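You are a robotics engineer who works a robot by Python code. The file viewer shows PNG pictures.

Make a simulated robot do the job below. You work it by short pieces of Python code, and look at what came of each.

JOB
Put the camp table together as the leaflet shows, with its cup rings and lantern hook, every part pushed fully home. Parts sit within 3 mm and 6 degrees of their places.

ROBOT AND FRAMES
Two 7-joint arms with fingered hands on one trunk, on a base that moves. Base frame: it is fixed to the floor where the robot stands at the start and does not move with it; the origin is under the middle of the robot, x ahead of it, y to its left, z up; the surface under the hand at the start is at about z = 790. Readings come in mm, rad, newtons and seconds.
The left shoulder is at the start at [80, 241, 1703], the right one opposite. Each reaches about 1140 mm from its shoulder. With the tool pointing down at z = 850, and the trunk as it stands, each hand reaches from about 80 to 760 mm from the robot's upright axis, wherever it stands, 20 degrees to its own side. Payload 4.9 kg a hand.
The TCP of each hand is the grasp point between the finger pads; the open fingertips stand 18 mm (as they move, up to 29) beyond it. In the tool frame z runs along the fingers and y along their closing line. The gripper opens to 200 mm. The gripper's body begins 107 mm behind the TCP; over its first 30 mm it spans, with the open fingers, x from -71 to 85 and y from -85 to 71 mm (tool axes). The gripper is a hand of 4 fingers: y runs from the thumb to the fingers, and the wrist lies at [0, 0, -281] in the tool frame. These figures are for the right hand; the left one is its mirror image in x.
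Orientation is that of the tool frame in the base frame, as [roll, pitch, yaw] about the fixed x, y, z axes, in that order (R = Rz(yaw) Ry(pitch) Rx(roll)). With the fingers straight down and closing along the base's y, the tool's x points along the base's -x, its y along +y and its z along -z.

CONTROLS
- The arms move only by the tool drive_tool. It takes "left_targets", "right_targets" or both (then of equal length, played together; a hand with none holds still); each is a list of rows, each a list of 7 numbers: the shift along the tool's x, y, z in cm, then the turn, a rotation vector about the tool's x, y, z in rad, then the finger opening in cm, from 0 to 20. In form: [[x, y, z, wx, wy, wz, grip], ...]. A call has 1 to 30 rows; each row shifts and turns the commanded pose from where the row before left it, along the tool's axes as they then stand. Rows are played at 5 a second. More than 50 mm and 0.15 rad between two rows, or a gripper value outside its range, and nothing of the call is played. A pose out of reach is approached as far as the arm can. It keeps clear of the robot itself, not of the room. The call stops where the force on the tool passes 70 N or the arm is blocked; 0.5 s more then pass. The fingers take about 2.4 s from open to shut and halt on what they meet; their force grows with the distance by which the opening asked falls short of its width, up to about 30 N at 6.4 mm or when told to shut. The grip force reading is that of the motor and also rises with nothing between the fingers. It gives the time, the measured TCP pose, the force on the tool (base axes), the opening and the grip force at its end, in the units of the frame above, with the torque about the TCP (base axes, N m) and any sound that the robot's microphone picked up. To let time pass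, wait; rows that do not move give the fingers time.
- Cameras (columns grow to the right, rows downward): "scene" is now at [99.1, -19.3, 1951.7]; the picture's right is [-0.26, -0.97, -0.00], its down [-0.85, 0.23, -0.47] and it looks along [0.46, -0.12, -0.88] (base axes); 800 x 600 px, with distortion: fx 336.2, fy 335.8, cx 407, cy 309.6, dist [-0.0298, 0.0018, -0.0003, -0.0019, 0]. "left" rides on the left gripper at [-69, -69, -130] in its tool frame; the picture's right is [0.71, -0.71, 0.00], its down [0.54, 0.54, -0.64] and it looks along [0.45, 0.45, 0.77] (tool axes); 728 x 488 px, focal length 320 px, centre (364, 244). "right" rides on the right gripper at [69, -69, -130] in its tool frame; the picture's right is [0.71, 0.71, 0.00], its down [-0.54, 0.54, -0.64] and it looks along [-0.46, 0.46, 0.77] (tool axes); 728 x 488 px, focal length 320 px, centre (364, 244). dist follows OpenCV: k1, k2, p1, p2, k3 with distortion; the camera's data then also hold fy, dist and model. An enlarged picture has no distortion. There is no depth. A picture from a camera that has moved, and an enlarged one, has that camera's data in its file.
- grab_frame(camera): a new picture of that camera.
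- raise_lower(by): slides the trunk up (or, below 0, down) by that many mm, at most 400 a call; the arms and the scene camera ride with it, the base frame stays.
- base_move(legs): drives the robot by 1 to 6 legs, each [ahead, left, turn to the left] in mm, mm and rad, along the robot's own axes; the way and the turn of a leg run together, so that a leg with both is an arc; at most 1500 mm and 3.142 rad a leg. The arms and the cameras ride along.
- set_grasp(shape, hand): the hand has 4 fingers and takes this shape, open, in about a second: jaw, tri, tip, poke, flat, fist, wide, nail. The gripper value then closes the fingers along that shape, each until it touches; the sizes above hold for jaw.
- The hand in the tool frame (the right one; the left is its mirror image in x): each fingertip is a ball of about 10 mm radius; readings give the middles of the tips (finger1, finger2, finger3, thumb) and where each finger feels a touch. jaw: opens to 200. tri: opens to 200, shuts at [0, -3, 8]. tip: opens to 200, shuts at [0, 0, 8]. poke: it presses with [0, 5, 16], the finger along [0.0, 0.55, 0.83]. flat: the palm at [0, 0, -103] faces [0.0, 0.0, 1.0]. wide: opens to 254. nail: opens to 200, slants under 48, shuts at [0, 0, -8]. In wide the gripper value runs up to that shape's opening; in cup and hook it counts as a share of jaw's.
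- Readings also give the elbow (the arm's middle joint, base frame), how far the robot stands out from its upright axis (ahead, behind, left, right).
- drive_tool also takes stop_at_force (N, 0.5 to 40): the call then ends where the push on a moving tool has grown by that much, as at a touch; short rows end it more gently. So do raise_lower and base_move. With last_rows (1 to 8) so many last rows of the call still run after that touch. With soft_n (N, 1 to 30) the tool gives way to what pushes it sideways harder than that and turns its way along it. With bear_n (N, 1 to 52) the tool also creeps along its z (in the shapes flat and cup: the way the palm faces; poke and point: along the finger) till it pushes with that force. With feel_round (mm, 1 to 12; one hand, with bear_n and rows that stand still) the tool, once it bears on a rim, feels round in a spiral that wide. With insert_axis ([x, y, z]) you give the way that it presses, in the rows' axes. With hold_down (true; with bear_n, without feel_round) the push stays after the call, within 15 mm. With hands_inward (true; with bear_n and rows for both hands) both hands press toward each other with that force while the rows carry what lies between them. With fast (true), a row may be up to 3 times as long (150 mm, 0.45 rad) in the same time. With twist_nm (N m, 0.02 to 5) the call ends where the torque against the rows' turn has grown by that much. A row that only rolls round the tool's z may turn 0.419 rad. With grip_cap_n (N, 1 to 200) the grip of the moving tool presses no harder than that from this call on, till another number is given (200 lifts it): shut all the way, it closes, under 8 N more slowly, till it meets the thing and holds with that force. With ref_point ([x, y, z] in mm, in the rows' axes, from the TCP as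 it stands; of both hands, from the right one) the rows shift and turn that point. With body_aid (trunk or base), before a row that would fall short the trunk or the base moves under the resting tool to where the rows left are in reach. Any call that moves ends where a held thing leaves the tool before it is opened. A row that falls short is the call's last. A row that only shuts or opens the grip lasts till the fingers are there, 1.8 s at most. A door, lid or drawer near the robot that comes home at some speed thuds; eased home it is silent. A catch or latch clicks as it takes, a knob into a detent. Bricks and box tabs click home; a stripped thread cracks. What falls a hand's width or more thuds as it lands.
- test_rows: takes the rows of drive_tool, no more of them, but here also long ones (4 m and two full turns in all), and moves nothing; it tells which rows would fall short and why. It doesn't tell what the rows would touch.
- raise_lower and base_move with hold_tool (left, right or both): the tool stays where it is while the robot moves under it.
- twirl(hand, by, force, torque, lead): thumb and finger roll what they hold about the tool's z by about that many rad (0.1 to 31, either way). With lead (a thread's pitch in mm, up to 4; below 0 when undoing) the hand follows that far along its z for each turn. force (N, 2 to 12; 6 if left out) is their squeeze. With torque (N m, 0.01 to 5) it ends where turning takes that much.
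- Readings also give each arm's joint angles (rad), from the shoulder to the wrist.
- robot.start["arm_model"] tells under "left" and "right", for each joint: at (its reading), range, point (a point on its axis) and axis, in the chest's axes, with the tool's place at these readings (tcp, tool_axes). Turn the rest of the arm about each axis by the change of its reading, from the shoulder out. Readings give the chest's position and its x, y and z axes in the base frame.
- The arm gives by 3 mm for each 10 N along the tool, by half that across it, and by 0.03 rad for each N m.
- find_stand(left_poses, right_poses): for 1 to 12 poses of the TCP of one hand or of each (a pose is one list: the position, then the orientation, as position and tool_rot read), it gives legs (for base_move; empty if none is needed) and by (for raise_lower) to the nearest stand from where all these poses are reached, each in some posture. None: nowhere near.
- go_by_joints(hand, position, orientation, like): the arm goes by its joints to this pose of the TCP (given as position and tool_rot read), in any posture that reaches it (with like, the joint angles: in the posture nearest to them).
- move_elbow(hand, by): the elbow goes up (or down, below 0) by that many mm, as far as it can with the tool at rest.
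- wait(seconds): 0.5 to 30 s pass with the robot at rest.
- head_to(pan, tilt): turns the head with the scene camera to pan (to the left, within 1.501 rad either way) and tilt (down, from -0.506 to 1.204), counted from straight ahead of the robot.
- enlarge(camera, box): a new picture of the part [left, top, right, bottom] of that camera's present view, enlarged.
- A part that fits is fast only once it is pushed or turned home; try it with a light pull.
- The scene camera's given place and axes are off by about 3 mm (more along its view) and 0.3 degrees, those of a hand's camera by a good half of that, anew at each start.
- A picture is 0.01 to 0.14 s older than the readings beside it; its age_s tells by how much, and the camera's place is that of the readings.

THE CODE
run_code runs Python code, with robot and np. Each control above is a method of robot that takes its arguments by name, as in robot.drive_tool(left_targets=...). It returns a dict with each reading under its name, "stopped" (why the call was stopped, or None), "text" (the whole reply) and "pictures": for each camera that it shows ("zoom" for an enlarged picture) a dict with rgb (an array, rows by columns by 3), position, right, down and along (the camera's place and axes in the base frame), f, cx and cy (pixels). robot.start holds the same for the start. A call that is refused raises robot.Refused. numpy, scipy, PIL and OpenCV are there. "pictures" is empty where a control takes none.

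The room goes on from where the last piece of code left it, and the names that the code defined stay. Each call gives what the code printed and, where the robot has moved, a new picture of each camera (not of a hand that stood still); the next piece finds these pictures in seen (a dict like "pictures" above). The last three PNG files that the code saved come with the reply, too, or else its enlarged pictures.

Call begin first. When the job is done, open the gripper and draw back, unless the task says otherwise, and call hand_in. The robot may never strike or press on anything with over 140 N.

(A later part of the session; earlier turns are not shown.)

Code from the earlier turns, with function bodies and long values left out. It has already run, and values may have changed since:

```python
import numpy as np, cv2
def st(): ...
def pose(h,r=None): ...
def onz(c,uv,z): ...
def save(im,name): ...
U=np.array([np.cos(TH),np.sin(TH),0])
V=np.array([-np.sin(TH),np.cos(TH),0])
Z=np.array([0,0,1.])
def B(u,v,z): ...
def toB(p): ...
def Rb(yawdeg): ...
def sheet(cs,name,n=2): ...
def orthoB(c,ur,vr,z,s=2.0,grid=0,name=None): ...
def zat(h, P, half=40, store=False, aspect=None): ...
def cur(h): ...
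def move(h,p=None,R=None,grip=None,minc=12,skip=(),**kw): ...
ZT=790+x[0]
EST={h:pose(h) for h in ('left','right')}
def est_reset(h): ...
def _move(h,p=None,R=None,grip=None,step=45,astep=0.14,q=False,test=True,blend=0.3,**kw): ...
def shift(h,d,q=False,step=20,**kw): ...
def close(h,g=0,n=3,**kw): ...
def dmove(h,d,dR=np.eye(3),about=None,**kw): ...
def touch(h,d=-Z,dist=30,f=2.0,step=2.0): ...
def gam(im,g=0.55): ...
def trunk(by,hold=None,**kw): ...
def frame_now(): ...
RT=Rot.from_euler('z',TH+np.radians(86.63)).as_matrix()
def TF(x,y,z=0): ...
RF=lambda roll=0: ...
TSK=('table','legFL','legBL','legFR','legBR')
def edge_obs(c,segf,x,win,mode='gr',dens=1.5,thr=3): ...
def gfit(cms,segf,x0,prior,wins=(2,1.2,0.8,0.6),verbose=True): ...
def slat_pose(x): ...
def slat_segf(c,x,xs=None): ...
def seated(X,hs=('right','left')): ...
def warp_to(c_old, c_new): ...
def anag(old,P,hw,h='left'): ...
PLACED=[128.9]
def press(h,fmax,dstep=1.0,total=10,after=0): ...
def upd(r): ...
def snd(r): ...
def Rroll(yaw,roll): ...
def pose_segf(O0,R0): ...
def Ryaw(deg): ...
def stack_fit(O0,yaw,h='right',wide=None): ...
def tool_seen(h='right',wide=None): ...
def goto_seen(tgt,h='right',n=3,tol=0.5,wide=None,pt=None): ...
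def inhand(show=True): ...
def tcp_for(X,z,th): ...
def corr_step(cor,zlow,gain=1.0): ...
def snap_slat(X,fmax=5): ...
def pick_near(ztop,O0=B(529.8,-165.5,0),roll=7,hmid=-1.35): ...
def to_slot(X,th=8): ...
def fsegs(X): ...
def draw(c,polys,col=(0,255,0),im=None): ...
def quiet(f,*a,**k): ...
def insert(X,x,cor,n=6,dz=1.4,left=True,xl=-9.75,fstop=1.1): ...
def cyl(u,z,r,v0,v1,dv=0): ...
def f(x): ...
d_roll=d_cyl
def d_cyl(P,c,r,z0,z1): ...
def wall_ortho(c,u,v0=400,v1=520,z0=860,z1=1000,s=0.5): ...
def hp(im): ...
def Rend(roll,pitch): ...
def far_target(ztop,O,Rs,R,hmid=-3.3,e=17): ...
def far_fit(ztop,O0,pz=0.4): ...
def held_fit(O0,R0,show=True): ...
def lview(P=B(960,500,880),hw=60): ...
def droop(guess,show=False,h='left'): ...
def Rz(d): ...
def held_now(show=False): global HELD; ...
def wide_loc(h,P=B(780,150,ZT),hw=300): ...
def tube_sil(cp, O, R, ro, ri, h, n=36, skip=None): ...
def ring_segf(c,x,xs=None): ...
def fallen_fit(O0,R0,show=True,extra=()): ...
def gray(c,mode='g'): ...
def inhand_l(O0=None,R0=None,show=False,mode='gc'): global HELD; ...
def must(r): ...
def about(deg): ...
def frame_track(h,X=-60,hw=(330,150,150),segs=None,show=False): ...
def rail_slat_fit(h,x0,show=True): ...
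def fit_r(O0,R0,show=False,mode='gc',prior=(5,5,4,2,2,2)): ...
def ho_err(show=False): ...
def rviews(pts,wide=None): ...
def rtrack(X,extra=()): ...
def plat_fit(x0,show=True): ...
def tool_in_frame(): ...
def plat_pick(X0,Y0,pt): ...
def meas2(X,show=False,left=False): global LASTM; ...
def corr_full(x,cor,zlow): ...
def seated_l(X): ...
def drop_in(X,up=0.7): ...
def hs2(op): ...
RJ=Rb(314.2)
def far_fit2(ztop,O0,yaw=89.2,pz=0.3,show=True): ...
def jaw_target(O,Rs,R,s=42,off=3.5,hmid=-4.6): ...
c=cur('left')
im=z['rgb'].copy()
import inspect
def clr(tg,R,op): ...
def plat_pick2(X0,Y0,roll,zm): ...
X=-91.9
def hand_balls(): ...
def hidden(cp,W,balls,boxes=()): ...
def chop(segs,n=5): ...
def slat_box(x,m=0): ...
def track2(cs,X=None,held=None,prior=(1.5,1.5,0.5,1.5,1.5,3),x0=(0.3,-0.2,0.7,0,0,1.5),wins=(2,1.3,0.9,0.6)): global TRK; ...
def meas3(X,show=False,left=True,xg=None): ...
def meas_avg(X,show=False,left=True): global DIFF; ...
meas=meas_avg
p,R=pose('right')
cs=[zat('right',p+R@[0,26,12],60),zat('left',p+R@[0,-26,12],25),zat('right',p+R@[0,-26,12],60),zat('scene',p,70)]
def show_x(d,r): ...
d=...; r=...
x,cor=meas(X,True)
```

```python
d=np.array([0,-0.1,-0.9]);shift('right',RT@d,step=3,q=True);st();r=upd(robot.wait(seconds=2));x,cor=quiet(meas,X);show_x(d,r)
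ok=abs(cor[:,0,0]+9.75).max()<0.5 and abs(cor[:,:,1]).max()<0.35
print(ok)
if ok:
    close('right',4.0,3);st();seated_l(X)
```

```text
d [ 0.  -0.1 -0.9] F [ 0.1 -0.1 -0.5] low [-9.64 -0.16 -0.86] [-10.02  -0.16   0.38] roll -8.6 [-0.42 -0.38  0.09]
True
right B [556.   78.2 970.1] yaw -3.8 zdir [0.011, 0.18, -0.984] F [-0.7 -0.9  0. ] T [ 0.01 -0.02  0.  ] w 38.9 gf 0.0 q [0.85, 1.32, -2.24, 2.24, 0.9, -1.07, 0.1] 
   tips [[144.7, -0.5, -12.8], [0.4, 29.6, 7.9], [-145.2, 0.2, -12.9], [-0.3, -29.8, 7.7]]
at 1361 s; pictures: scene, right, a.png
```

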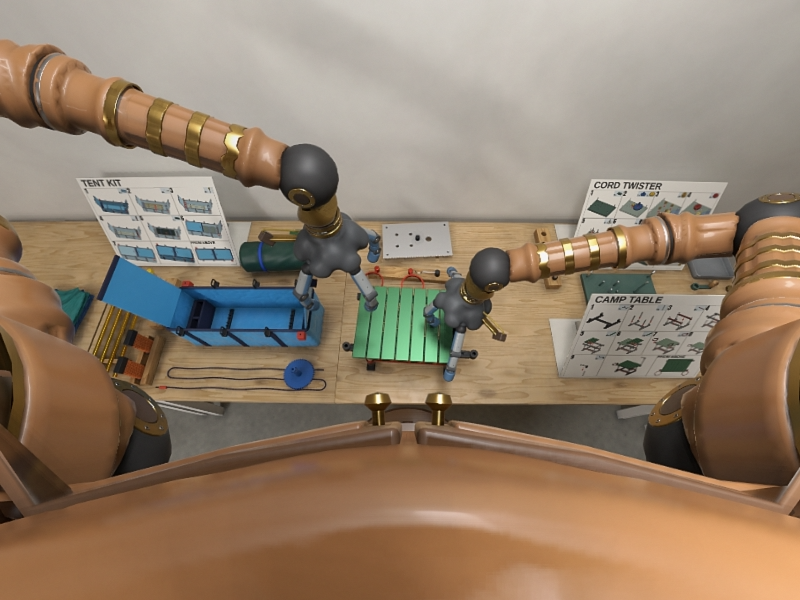

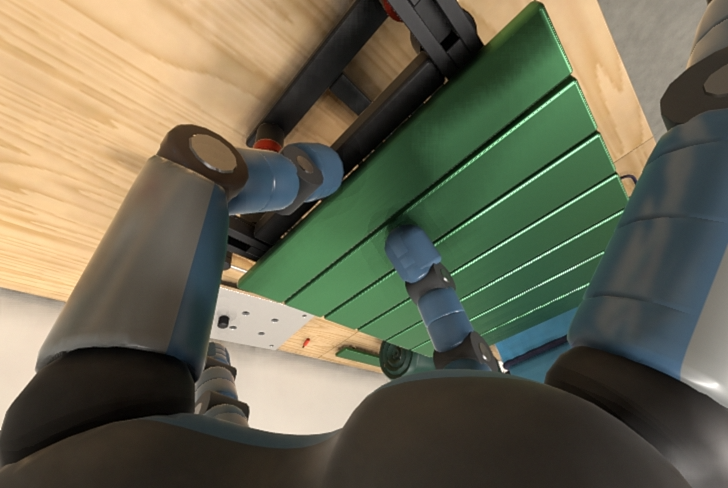

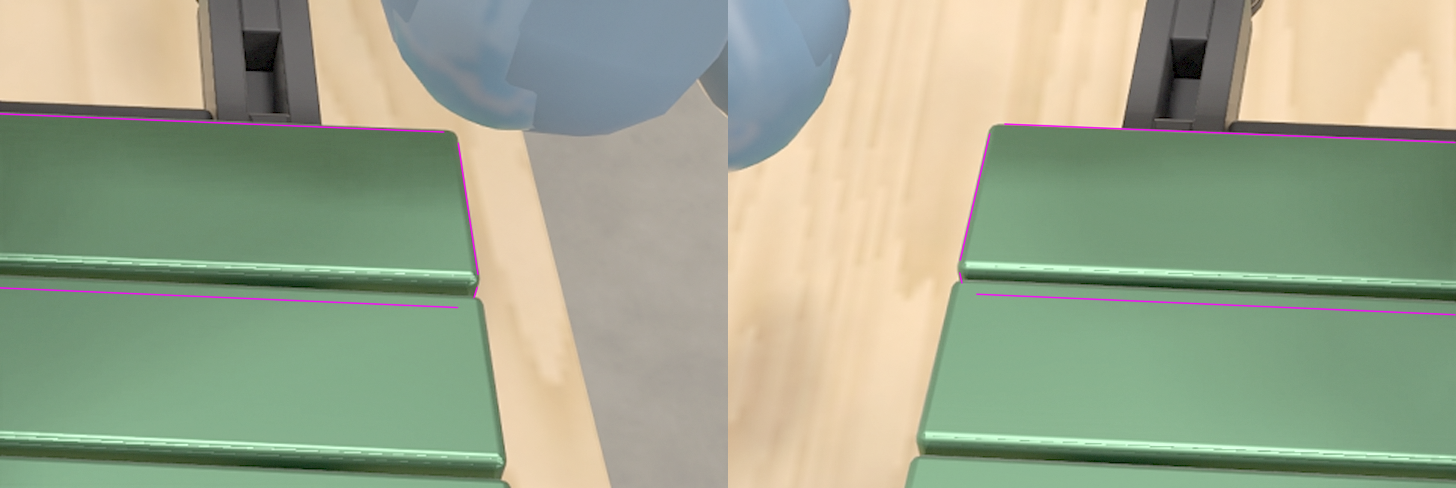

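```python
if snap_slat(X): PLACED.append(X)
print(PLACED)
move('right',TF(X,0,140),RF(0),grip=4.5,skip=TSK)
move('right',B(639,-88,1100),Rb(-3))
move('left',B(600,300,1200),Rb(221.6),grip=7.4)
move('left',B(800,300,1150),Rb(280))
trunk(-84,'both'); est_reset('left'); est_reset('right')
move('left',B(945,520,1020),RJ,grip=7.4,minc=8)
move('left',B(962,548,915),RJ,minc=6,step=25);st()
O,Rs,(pt,Rt)=far_fit2(808.0,B(960.5,503.5,0))
for s_ in (48,62):
  for off in (3.5,7,10,13):
    for op in (62,74,82,90,100):
        gap=(op/2+10)*0.7071-10.5-17-off
        if gap>-1: print(s_,off,op,'tipgap %.1f'%gap,clr(jaw_target(O,Rs,RJ,s=s_,off=off,hmid=-3.5),RJ,op))
```

```text
right B [557.9  81.5 989.6] yaw -3.4 zdir [0.005, 0.003, -1.0] F [-0.5  0.3  0.3] T [ 0.    0.03 -0.01] w 13.6 gf 0.1 q [0.7, 1.34, -2.18, 2.24, 0.98, -1.26, 0.2] 
   ## sound 1367.5 heard: snap
right B [556.8  81.3 971.4] yaw -3.3 zdir [0.005, 0.004, -1.0] F [ 0.7 -0.5 -0.7] T [-0.   -0.02 -0.02] w 7.6 gf 5.5 q [0.7, 1.33, -2.21, 2.22, 0.96, -1.24, 0.2] STOP:stopped in row 12 (right hand): the force on the tool changed by as much as was asked; the commanded pose now lies on the row's line, as far along as the tool got
at [-91.89   0.03  24.24]
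sounds [(1367.5, 'heard: snap')]
[128.9, 92.1, 55.3, 18.5, -18.3, -55.1, -91.9]
right B [ 556.8   82.  1089.2] yaw -3.4 zdir [-0.005, -0.003, -1.0] F [-0.4 -0.4 -0.2] T [ 0.03  0.02 -0.01] w 44.1 gf 0.0 q [0.71, 1.48, -2.0, 2.38, 1.19, -1.35, 0.22] 
right B [ 638.3  -88.9 1101.7] yaw -3.3 zdir [-0.005, 0.003, -1.0] F [-0.   0.1  0. ] T [ 0.01  0.02 -0.03] w 44.4 gf 0.1 q [1.07, 1.62, -2.03, 2.24, 1.31, -1.19, -0.29] 
left B [ 600.1  299.1 1200.2] yaw -138.4 zdir [-0.002, 0.001, -1.0] F [-0.3 -0.8  0.4] T [-0.01 -0.04 -0.01] w 72.9 gf 0.0 q [0.74, 1.72, -1.83, 2.36, 1.49, -1.28, 0.76] 
left B [ 800.6  299.1 1149.9] yaw -80.1 zdir [0.003, 0.004, -1.0] F [-0.2 -1.2 -0.5] T [ 0.    0.   -0.05] w 72.9 gf 0.1 q [0.61, 1.64, -1.85, 1.8, 1.56, -1.29, 1.35] 
trunk [184.4, 137.5, 1450.5] None
left B [ 799.8  299.5 1150.3] yaw -80.1 zdir [0.002, 0.003, -1.0] F [-0.4 -0.   0.2] T [-0.   -0.02  0.02] w 72.9 gf 0.1 q [0.63, 1.73, -1.74, 1.82, 1.68, -1.36, 1.33] 
right B [ 640.1  -89.6 1102. ] yaw -3.3 zdir [-0.004, 0.001, -1.0] F [ 0.1  1.1 -0.3] T [-0.01 -0.01 -0.02] w 44.4 gf 0.0 q [1.11, 1.75, -1.85, 2.31, 1.52, -1.25, -0.32] 
left B [ 945.5  519.9 1019.2] yaw -45.8 zdir [-0.001, -0.001, -1.0] F [-0.3  0.1 -0.5] T [-0.01  0.02  0.02] w 72.9 gf 0.0 q [0.71, 1.54, -1.87, 1.25, 1.63, -1.27, 1.31] 
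left B [961.2 548.6 914.5] yaw -45.8 zdir [-0.001, -0.001, -1.0] F [ 0.1 -0.2  0.1] T [-0.01 -0.    0.01] w 72.9 gf 0.0 q [0.64, 1.39, -1.91, 1.01, 1.6, -1.18, 1.16] 
gfit [(148, 0.07), (118, 0.07), (101, 0.05)]
slat [961.46 505.01 808.48] yaw 89.42669105771277 [ 1.52 -0.94  0.48 -0.03 -0.23  0.23]
48 3.5 74 tipgap 2.2 (np.float64(-3.3), 11.9)
48 3.5 82 tipgap 5.1 (np.float64(-4.2), 10.9)
48 3.5 90 tipgap 7.9 (np.float64(-5.2), 9.9)
48 3.5 100 tipgap 11.4 (np.float64(-6.6), 8.7)
48 7 82 tipgap 1.6 (np.float64(-0.9), 7.4)
48 7 90 tipgap 4.4 (np.float64(-1.9), 6.4)
48 7 100 tipgap 7.9 (np.float64(-3.2), 5.2)
48 10 90 tipgap 1.4 (np.float64(0.9), 3.4)
48 10 100 tipgap 4.9 (np.float64(-0.3), 2.2)
48 13 100 tipgap 1.9 (np.float64(2.6), -0.8)
62 3.5 74 tipgap 2.2 (np.float64(-2.4), 11.7)
62 3.5 82 tipgap 5.1 (np.float64(-3.3), 10.7)
62 3.5 90 tipgap 7.9 (np.float64(-4.3), 9.7)
62 3.5 100 tipgap 11.4 (np.float64(-5.7), 8.5)
62 7 82 tipgap 1.6 (np.float64(-0.0), 7.2)
62 7 90 tipgap 4.4 (np.float64(-1.0), 6.2)
62 7 100 tipgap 7.9 (np.float64(-2.2), 5.0)
62 10 90 tipgap 1.4 (np.float64(1.8), 3.2)
62 10 100 tipgap 4.9 (np.float64(0.6), 2.0)
62 13 100 tipgap 1.9 (np.float64(3.5), -1.0)
at 1383 s; pictures: scene, right, left, s.png
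```

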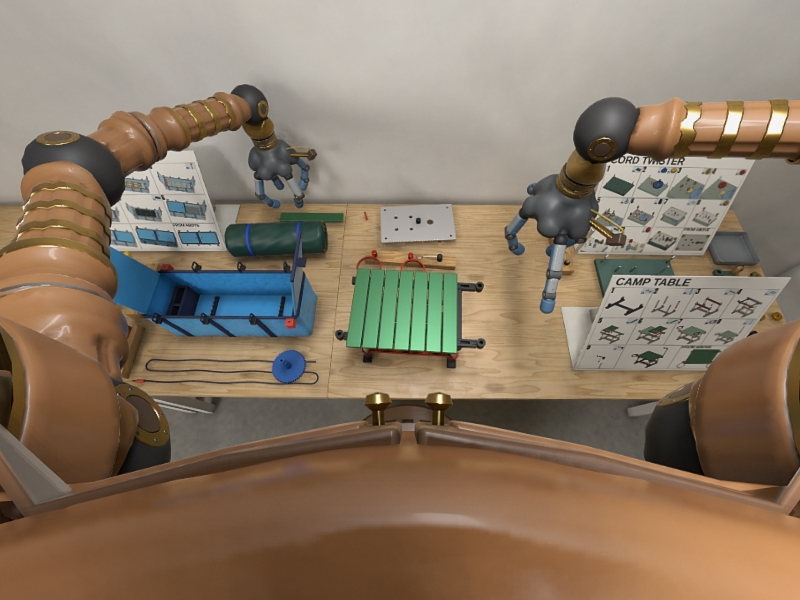

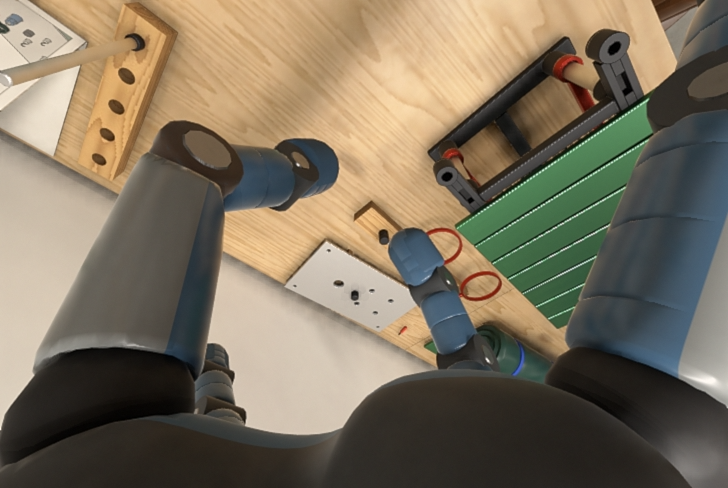

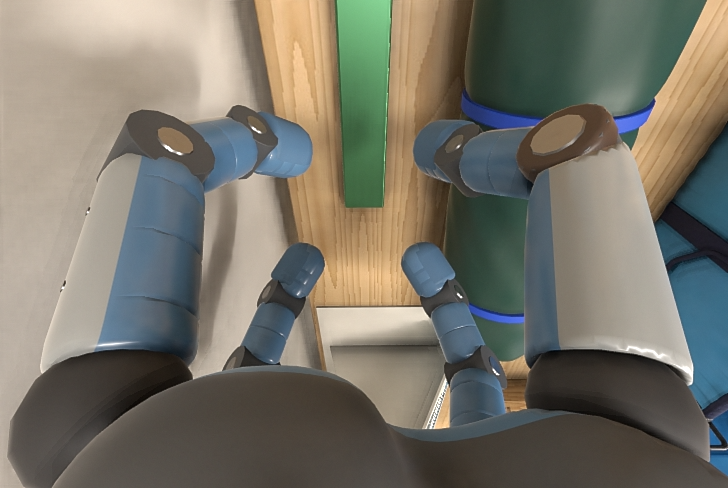

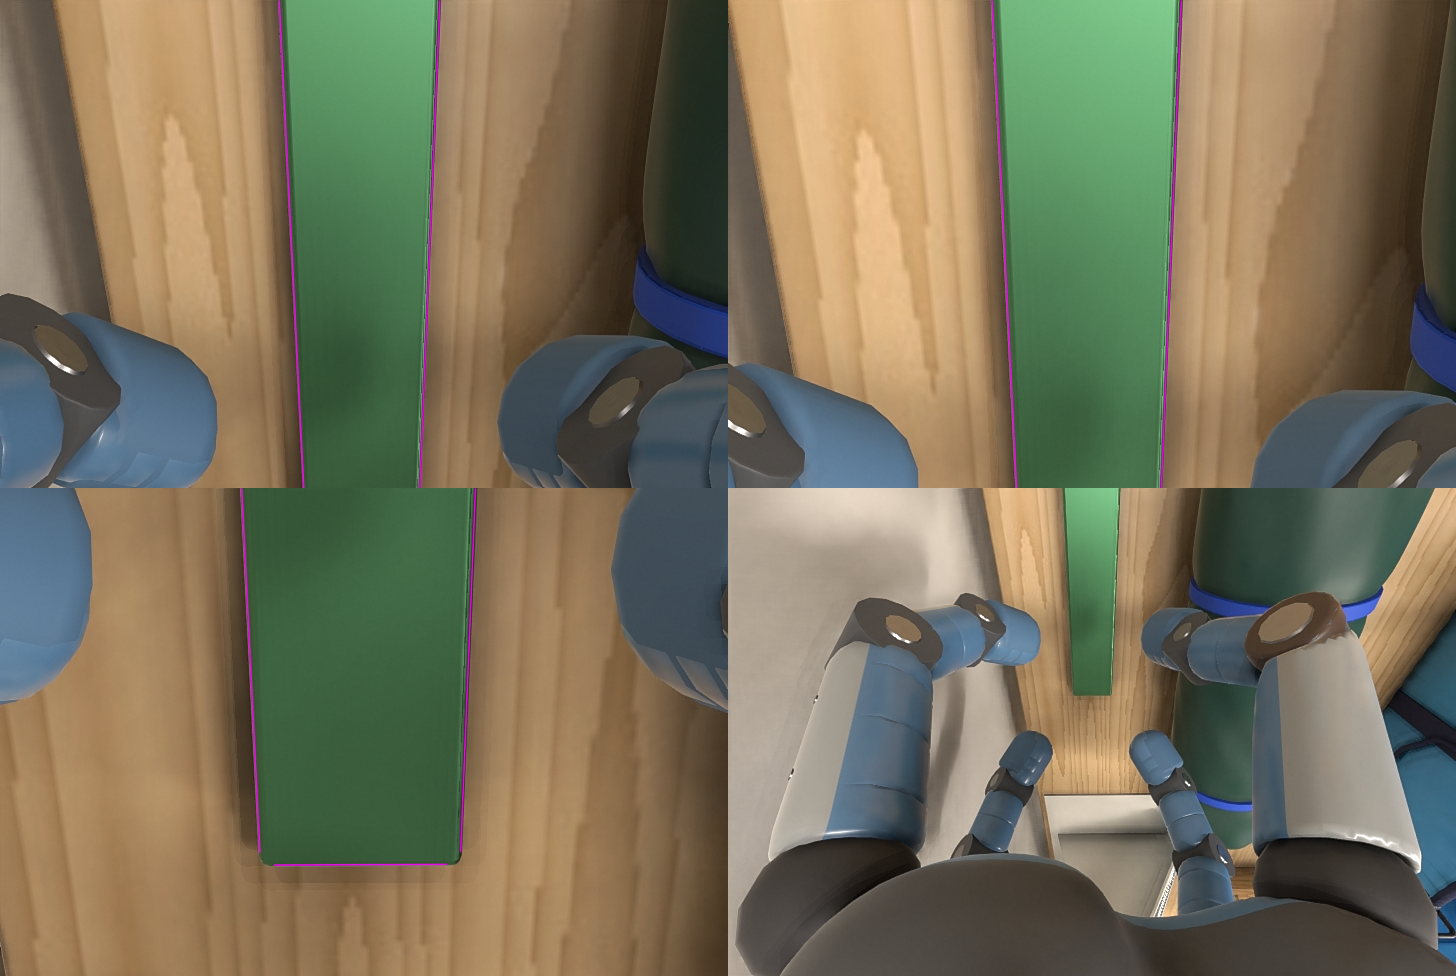

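```python
move('left',B(930,400,1000),RJ,grip=14,minc=5)
move('left',B(900,300,1020),RJ);st()
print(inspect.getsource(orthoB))
c=cur('left')
im=orthoB(c,780,1040,230,630,z=800,s=3) if 's' in inspect.signature(orthoB).parameters else None
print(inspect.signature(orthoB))
if im is not None: save(im,'o.png')
```

```text
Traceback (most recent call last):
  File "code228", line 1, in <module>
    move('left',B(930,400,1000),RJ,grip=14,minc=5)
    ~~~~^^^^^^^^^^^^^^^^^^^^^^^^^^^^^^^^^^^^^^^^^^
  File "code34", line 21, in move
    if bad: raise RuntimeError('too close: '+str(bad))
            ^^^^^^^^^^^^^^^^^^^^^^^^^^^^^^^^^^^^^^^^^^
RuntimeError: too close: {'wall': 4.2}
at 1383 s; pictures: none, as the robot has not moved
```

```python
move('left',B(930,400,1000),RJ,minc=5)
move('left',B(890,330,1000),RJ,grip=14);st()
```

```text
left B [ 932.   400.2 1001.2] yaw -45.7 zdir [0.001, 0.004, -1.0] F [-0.2  0.6  0.2] T [-0.01  0.01  0.02] w 72.9 gf 0.0 q [0.58, 1.52, -1.88, 1.32, 1.59, -1.25, 1.52] 
left B [ 889.5  330.8 1001.1] yaw -45.8 zdir [-0.0, -0.002, -1.0] F [0.9 0.6 0.6] T [-0.01  0.05  0.  ] w 139.2 gf 0.0 q [0.54, 1.52, -1.89, 1.46, 1.56, -1.25, 1.7] 
at 1386 s; pictures: scene, left
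```

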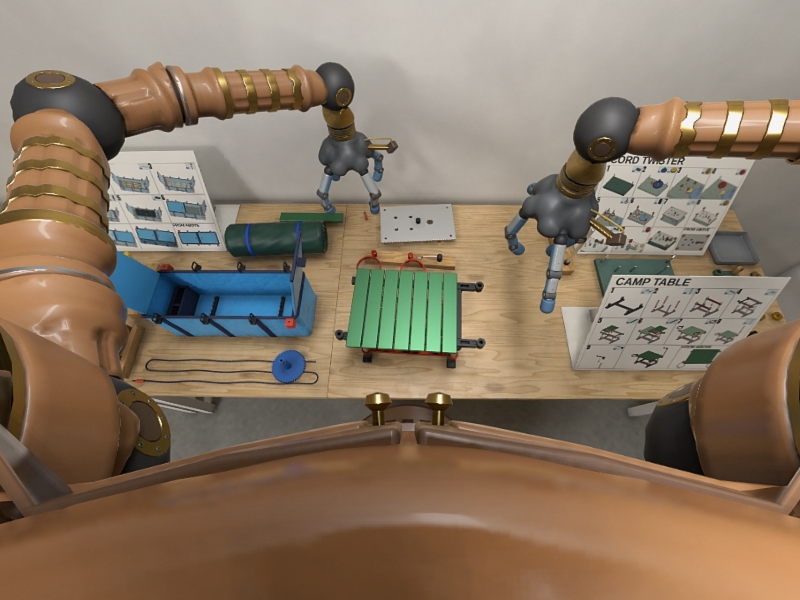

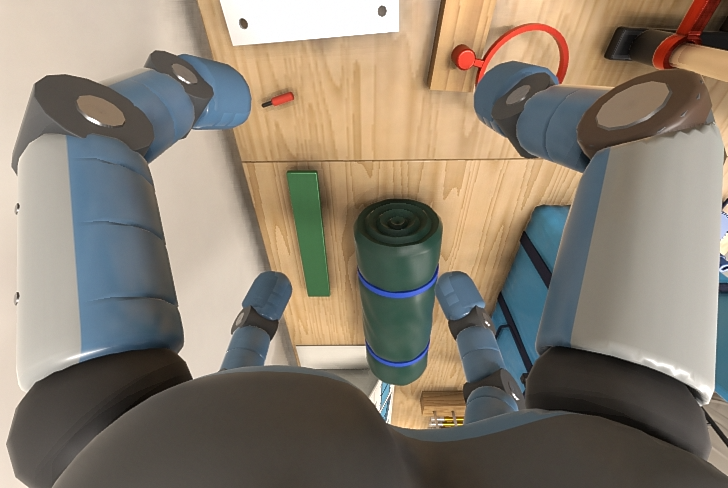

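```python
c=zat('left',B(910,380,ZT),150)
im=orthoB(c,(780,1040),(240,560),ZT+5,s=3,grid=20,name='o.png')
c2=zat('left',B(930,389,ZT),25)
c3=zat('left',B(855,440,838),70)
sheet([c2,c3],'a.png')
```

```text
at 1386 s; pictures: o.png, a.png
```

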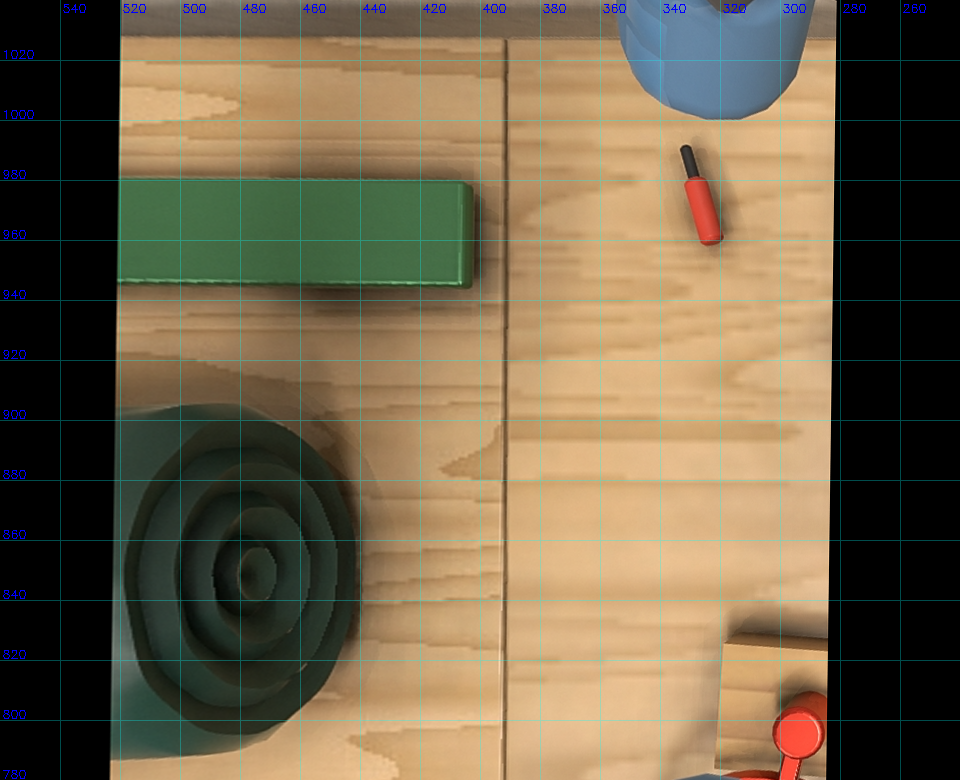

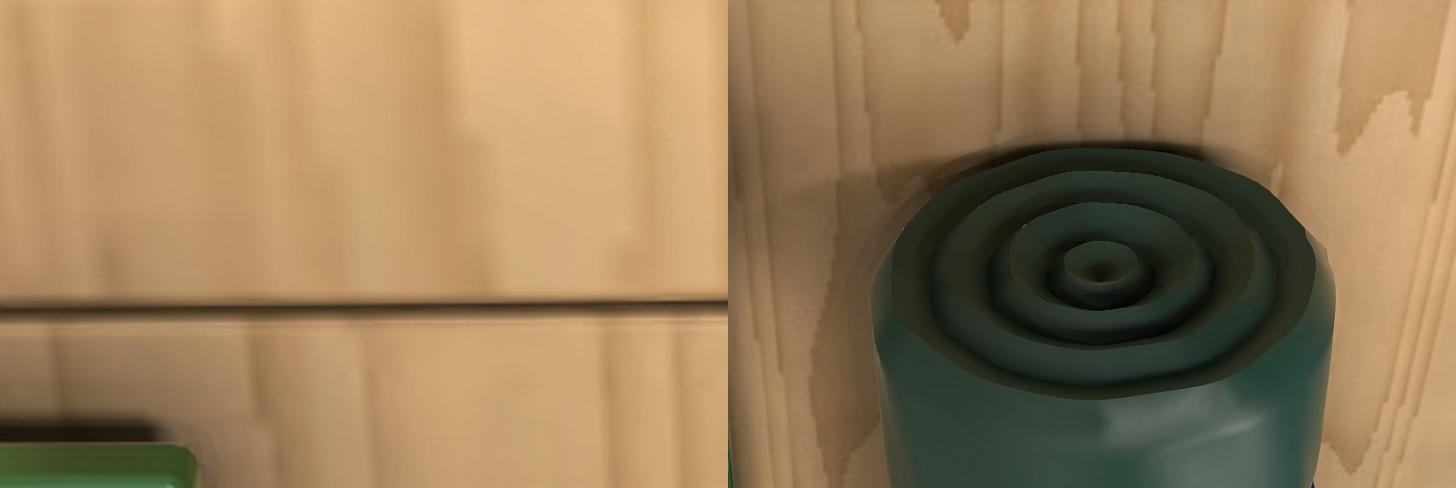

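```python
c=cur('left')
print('plate corners',toB(onz(c,(234,44),808.5)),toB(onz(c,(398,31),808.5)))
def roll_clr(p,R,op):
    s=hs2(op);P=p+s[:,:3]@R.T;return round(float((d_roll(P)-s[:,3]).min()),1)
def sim(path,yaw0=89.4,sp=-65):
    p=np.array(path[0],float);t=p+(74.5-sp)*np.array([np.cos(np.radians(yaw0)),np.sin(np.radians(yaw0))]);L=74.5-sp
    for a,b in zip(path[:-1],path[1:]):
        a=np.array(a,float);b=np.array(b,float);worst=[99,99,99]
        for k in np.linspace(0,1,12)[1:]:
            p=a+(b-a)*k;d=t-p;d/=np.linalg.norm(d);t=p+d*L;yaw=np.degrees(np.arctan2(d[1],d[0]));n=np.array([d[1],-d[0]])
            cen=p-sp*d;pts=np.array([cen+d*s+n*w for s in np.linspace(-105,105,43) for w in (-17,17)])
            worst=np.minimum(worst,[roll_clr(B(p[0],p[1],827),Rb(314.2+yaw-89.3),6),np.linalg.norm(pts-[961,323.5],axis=1).min()-4,d_roll(np.array([B(q[0],q[1],838) for q in pts])).min()])
        print(b,'yaw %.1f'%yaw,'centre',cen.round(0),'end',(cen-105*d).round(0),'hand-roll/pin/slat-roll',worst.round(1))
    for s in (-42,-50,-58):
        g=cen+s*d;R=Rb(314.2+yaw-89.3);print('  grip',s,g.round(0),min(roll_clr(B(g[0],g[1],812+dz),R,70) for dz in range(0,60,5)),'pin',round(min(np.linalg.norm((B(g[0],g[1],812)+R@np.array(q))[:2]-B(961,323.5,0)[:2]) for q in ((45,0,8),(-45,0,8),(0,45,8),(0,-45,8)))-15,1))
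sim([(962,440),(958,405),(945,380),(925,355),(905,335)])
sim([(962,440),(958,405),(940,375),(915,350),(890,330)])
```

```text
plate corners [1000.65  277.2   808.5 ] [860.14 269.72 808.5 ]
[958. 405.] yaw 88.1 centre [960. 470.] end [957. 365.] hand-roll/pin/slat-roll [ 7.7 38.9 35.2]
[945. 380.] yaw 83.6 centre [952. 445.] end [941. 340.] hand-roll/pin/slat-roll [ 4.4 11.3 27.7]
[925. 355.] yaw 77.3 centre [939. 418.] end [916. 316.] hand-roll/pin/slat-roll [ 8.3  8.9 19.6]
[905. 335.] yaw 71.6 centre [926. 397.] end [892. 297.] hand-roll/pin/slat-roll [26.  22.6 14.6]
  grip -42 [912. 357.] 0.9 pin 14.5
  grip -50 [910. 349.] 8.4 pin 19.4
  grip -58 [907. 342.] 15.8 pin 25.3
[958. 405.] yaw 88.1 centre [960. 470.] end [957. 365.] hand-roll/pin/slat-roll [ 7.7 38.9 35.2]
[940. 375.] yaw 81.9 centre [949. 439.] end [934. 335.] hand-roll/pin/slat-roll [ 3.6  9.7 25. ]
[915. 350.] yaw 74.1 centre [933. 413.] end [904. 312.] hand-roll/pin/slat-roll [10.4 10.5 15.7]
[890. 330.] yaw 67.2 centre [915. 390.] end [875. 293.] hand-roll/pin/slat-roll [28.9 32.3 10.4]
  grip -42 [899. 351.] 3.6 pin 32.3
  grip -50 [896. 344.] 10.8 pin 29.1
  grip -58 [893. 336.] 18.0 pin 25.0
at 1386 s; pictures: none, as the robot has not moved
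```

```python
sim([(962.2,433),(958,397),(945,373),(925,349),(900,326)],sp=-72)
P0=O+Rs@[-72,0,0];print(toB(P0))
move('left',B(930,420,960),RJ,grip=0.6,minc=5)
move('left',P0+Z*70,RJ,minc=5,step=20);st()
O2,Rs2,(pt,Rt)=far_fit2(808.0,O,show=False)
P0=O2+Rs2@[-72,0,0]
e=P0+Z*32-pt;print(toB(e))
shift('left',e,step=8,stop_at_force=1.5);st()
O2,Rs2,(pt,Rt)=far_fit2(808.0,O,show=True)
P0=O2+Rs2@[-72,0,0];print('err',toB(P0-pt))
```

```text
[958. 397.] yaw 88.1 centre [960. 469.] end [957. 364.] hand-roll/pin/slat-roll [ 8.  38.  35.5]
[945. 373.] yaw 83.7 centre [953. 445.] end [941. 340.] hand-roll/pin/slat-roll [ 7.1 11.1 28.3]
[925. 349.] yaw 77.6 centre [940. 419.] end [918. 317.] hand-roll/pin/slat-roll [14.5  8.2 20.4]
[900. 326.] yaw 70.7 centre [924. 394.] end [889. 295.] hand-roll/pin/slat-roll [32.3 21.6 14.4]
  grip -42 [910. 354.] 2.8 pin 18.1
  grip -50 [907. 347.] 10.2 pin 23.4
  grip -58 [905. 339.] 17.6 pin 23.6
[960.74 433.01 808.19]
left B [931.4 420.4 959.1] yaw -45.8 zdir [-0.002, -0.003, -1.0] F [ 0.9 -0.1 -0.3] T [-0.02  0.01 -0.03] w 80.6 gf 0.1 q [0.59, 1.47, -1.9, 1.28, 1.57, -1.22, 1.47] 
left B [960.6 433.6 878.2] yaw -45.8 zdir [-0.001, -0.003, -1.0] F [-0.4  0.6  0.1] T [0.   0.   0.01] w 5.7 gf 0.1 q [0.49, 1.34, -1.92, 1.0, 1.56, -1.15, 1.32] 
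gfit [(86, 0.14), (130, 0.15), (119, 0.11)]
slat [961.4  505.5  808.23] yaw 89.48754400526039 [ 0.49  0.07  0.23 -0.04  0.54  0.29]
[ -1.09   1.85 -37.9 ]
left B [961.1 434.1 841. ] yaw -45.8 zdir [-0.001, 0.0, -1.0] F [-0.2 -0.1 -0.6] T [ 0.03 -0.01  0.01] w 5.7 gf 0.1 q [0.46, 1.29, -1.94, 0.92, 1.56, -1.11, 1.28] 
gfit [(77, 0.13), (138, 0.1), (125, 0.05)]
slat [961.84 504.34 807.41] yaw 89.463507802123 [-0.67 -0.39 -0.59  0.06  0.38  0.26]
err [ -0.43  -1.88 -30.75]
at 1392 s; pictures: scene, left, s.png
```

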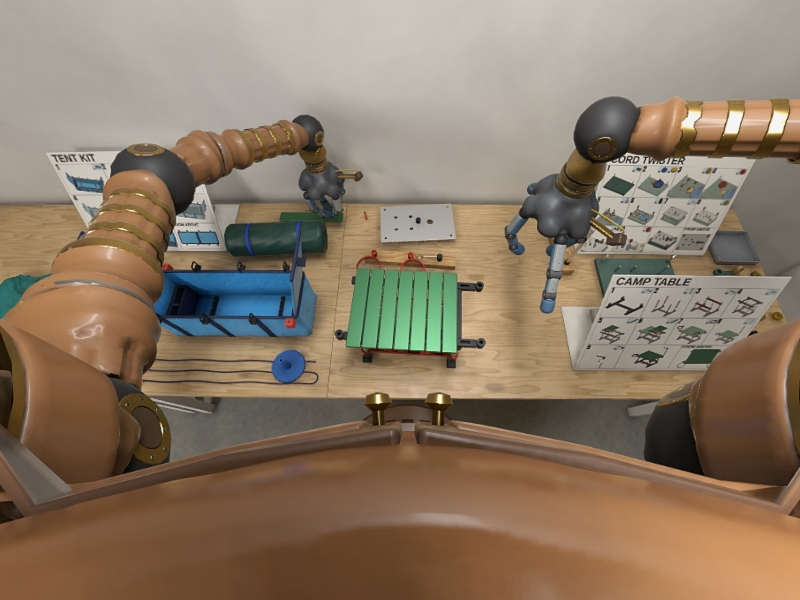

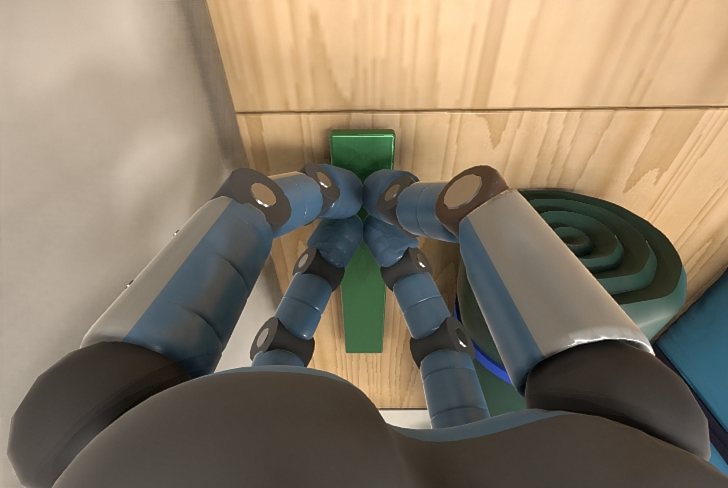

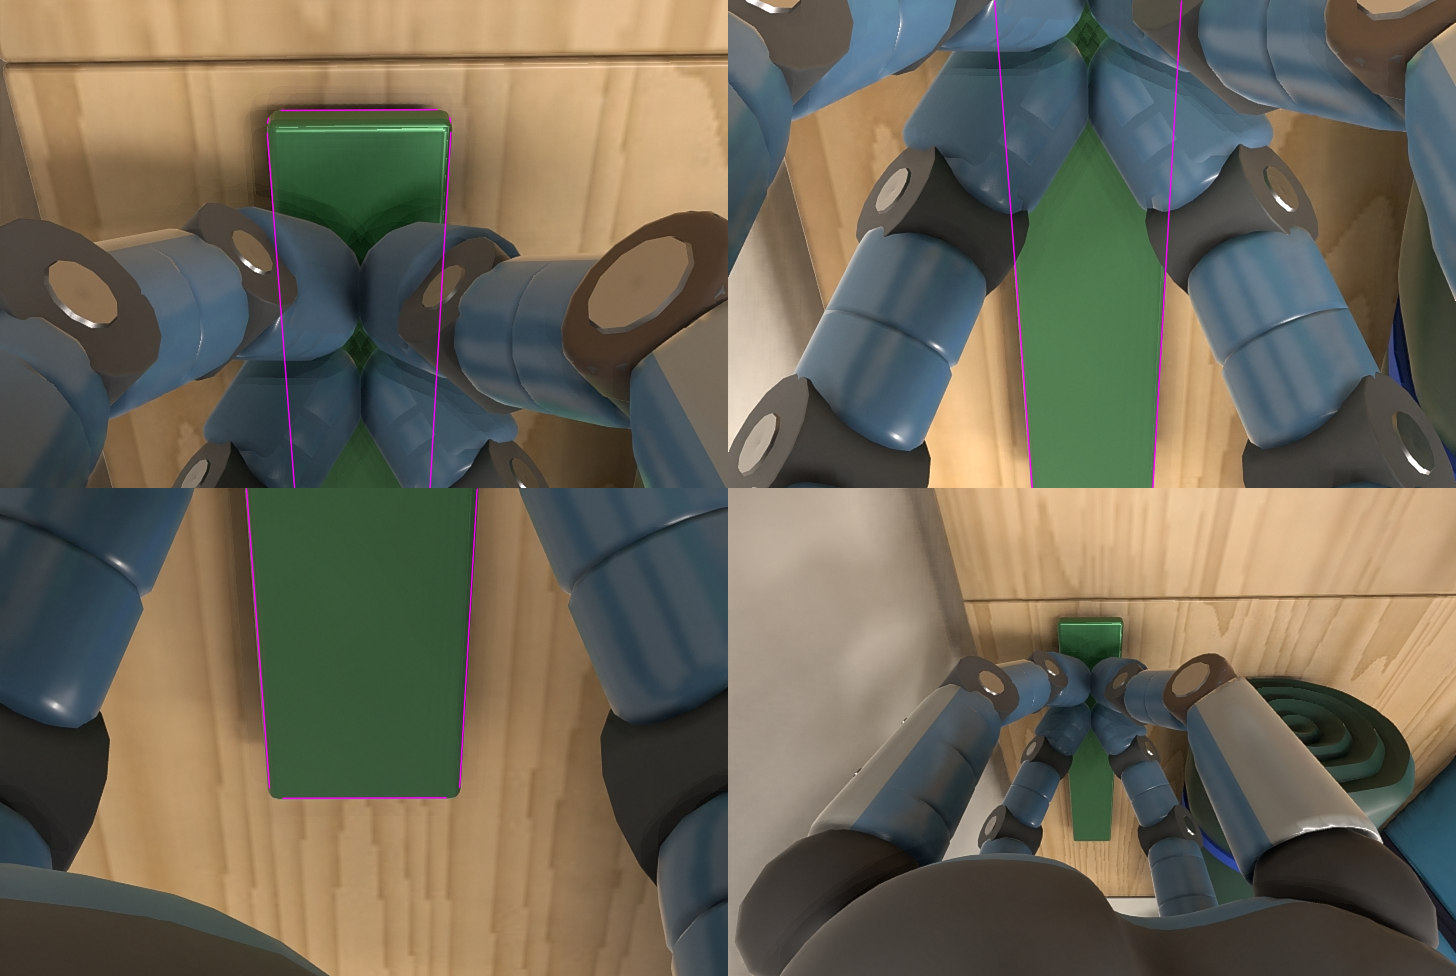

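```python
r=touch('left',dist=16,f=1.5,step=1.5);print(r.get('left_touch'))
def drag(dv,du,dyaw,bn=2.5):
    est_reset('left');p,R=EST['left']
    r=_move('left',p+U*du+V*dv,Rz(dyaw)@R,step=3,astep=0.02,test=False,blend=0,bear_n=bn)
    print(r.get('left_touch'));return r
def slat_under(yaw):
    p,R=pose('left');Og=p+Ryaw(yaw)@[72,0,0]
    return far_fit2(807.8,Og,yaw=yaw)
r=drag(-30,-2.5,-0.8)
O2,Rs2,(pt,Rt)=slat_under(88.6);print('hand in slat',Rs2.T@(pt-O2))
```

```text
left B [960.8 434.8 824.8] yaw -45.8 zdir [-0.001, 0.0, -1.0] F [0.  1.5 1.3] T [0.01 0.02 0.  ] w 5.7 gf 0.0 q [0.44, 1.27, -1.94, 0.88, 1.55, -1.1, 1.26] STOP:stopped in row 11 (left hand): the force on the tool changed by as much as was asked; the commanded pose now lies on the row's line, as far along as the tool got
[None, None, [9.1, -0.3, 14.8], None]
left B [957.3 401.6 824.9] yaw -46.3 zdir [-0.001, 0.005, -1.0] F [-1.1  1.   2.1] T [ 0.05 -0.02  0.  ] w 5.5 gf 0.1 q [0.41, 1.26, -1.92, 0.89, 1.53, -1.1, 1.31] 
[None, None, [11.0, 3.8, 16.4], None]
gfit [(39, 0.26), (155, 0.09), (108, 0.11)]
slat [962.42 472.33 808.34] yaw 88.0154547926473 [-1.21 -3.43  0.54 -0.02 -0.68 -0.58]
hand in slat [-69.45   1.32  17.47]
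at 1398 s; pictures: scene, left, s.png
```

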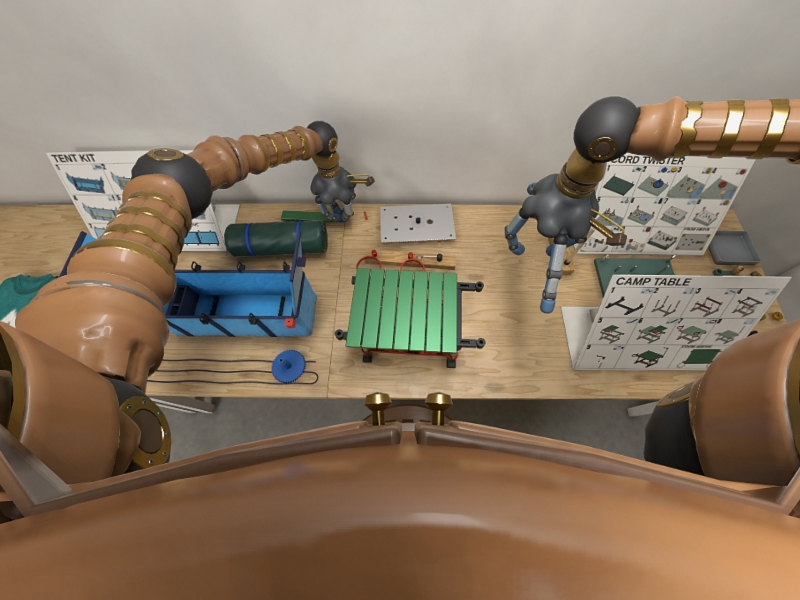

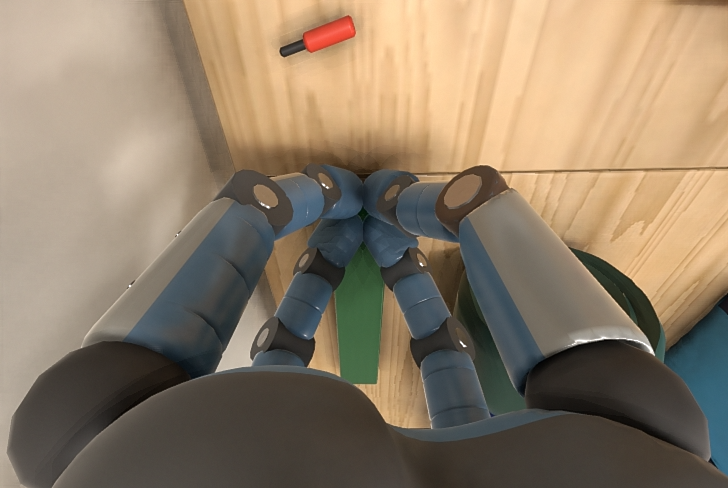

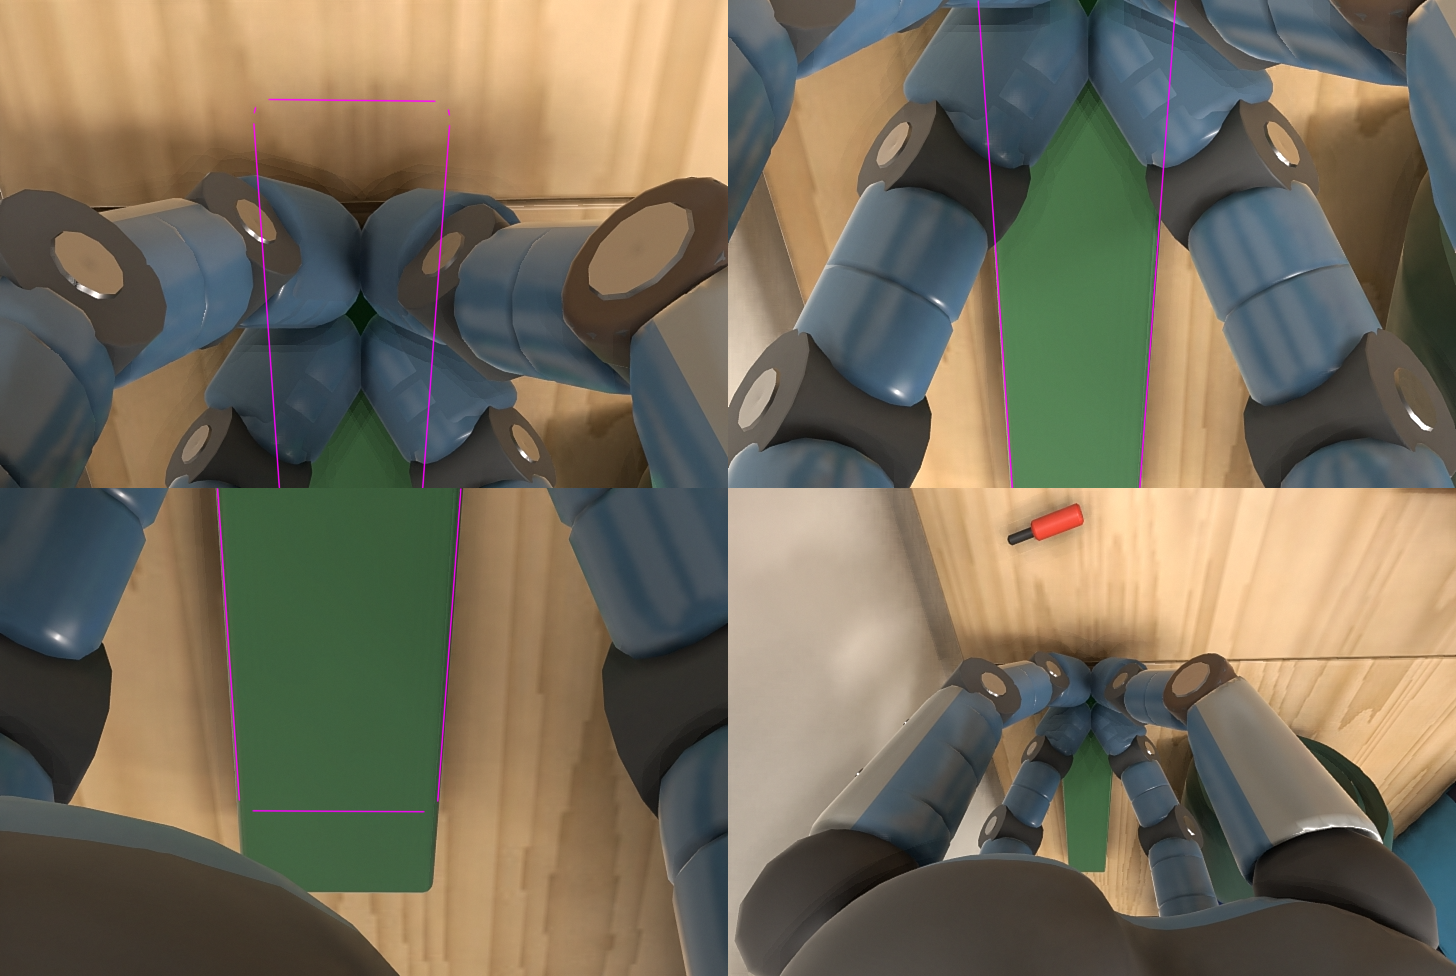

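```python
est_reset('left');shift('left',Z*45+V*20,step=10);st()
O,Rs,(pt,Rt)=far_fit2(808.0,B(961.5,502,0))
```

```text
left B [956.6 425.2 869.4] yaw -46.3 zdir [-0.001, 0.003, -1.0] F [-0.4  0.6 -0.7] T [-0.02 -0.01  0.03] w 6.0 gf 0.1 q [0.48, 1.32, -1.9, 1.0, 1.52, -1.16, 1.33] 
gfit [(82, 0.1), (133, 0.08), (120, 0.1)]
slat [963.66 501.08 808.23] yaw 87.78217407255103 [-0.89 -2.18  0.23  0.    0.52 -1.42]
at 1400 s; pictures: scene, left, s.png
```

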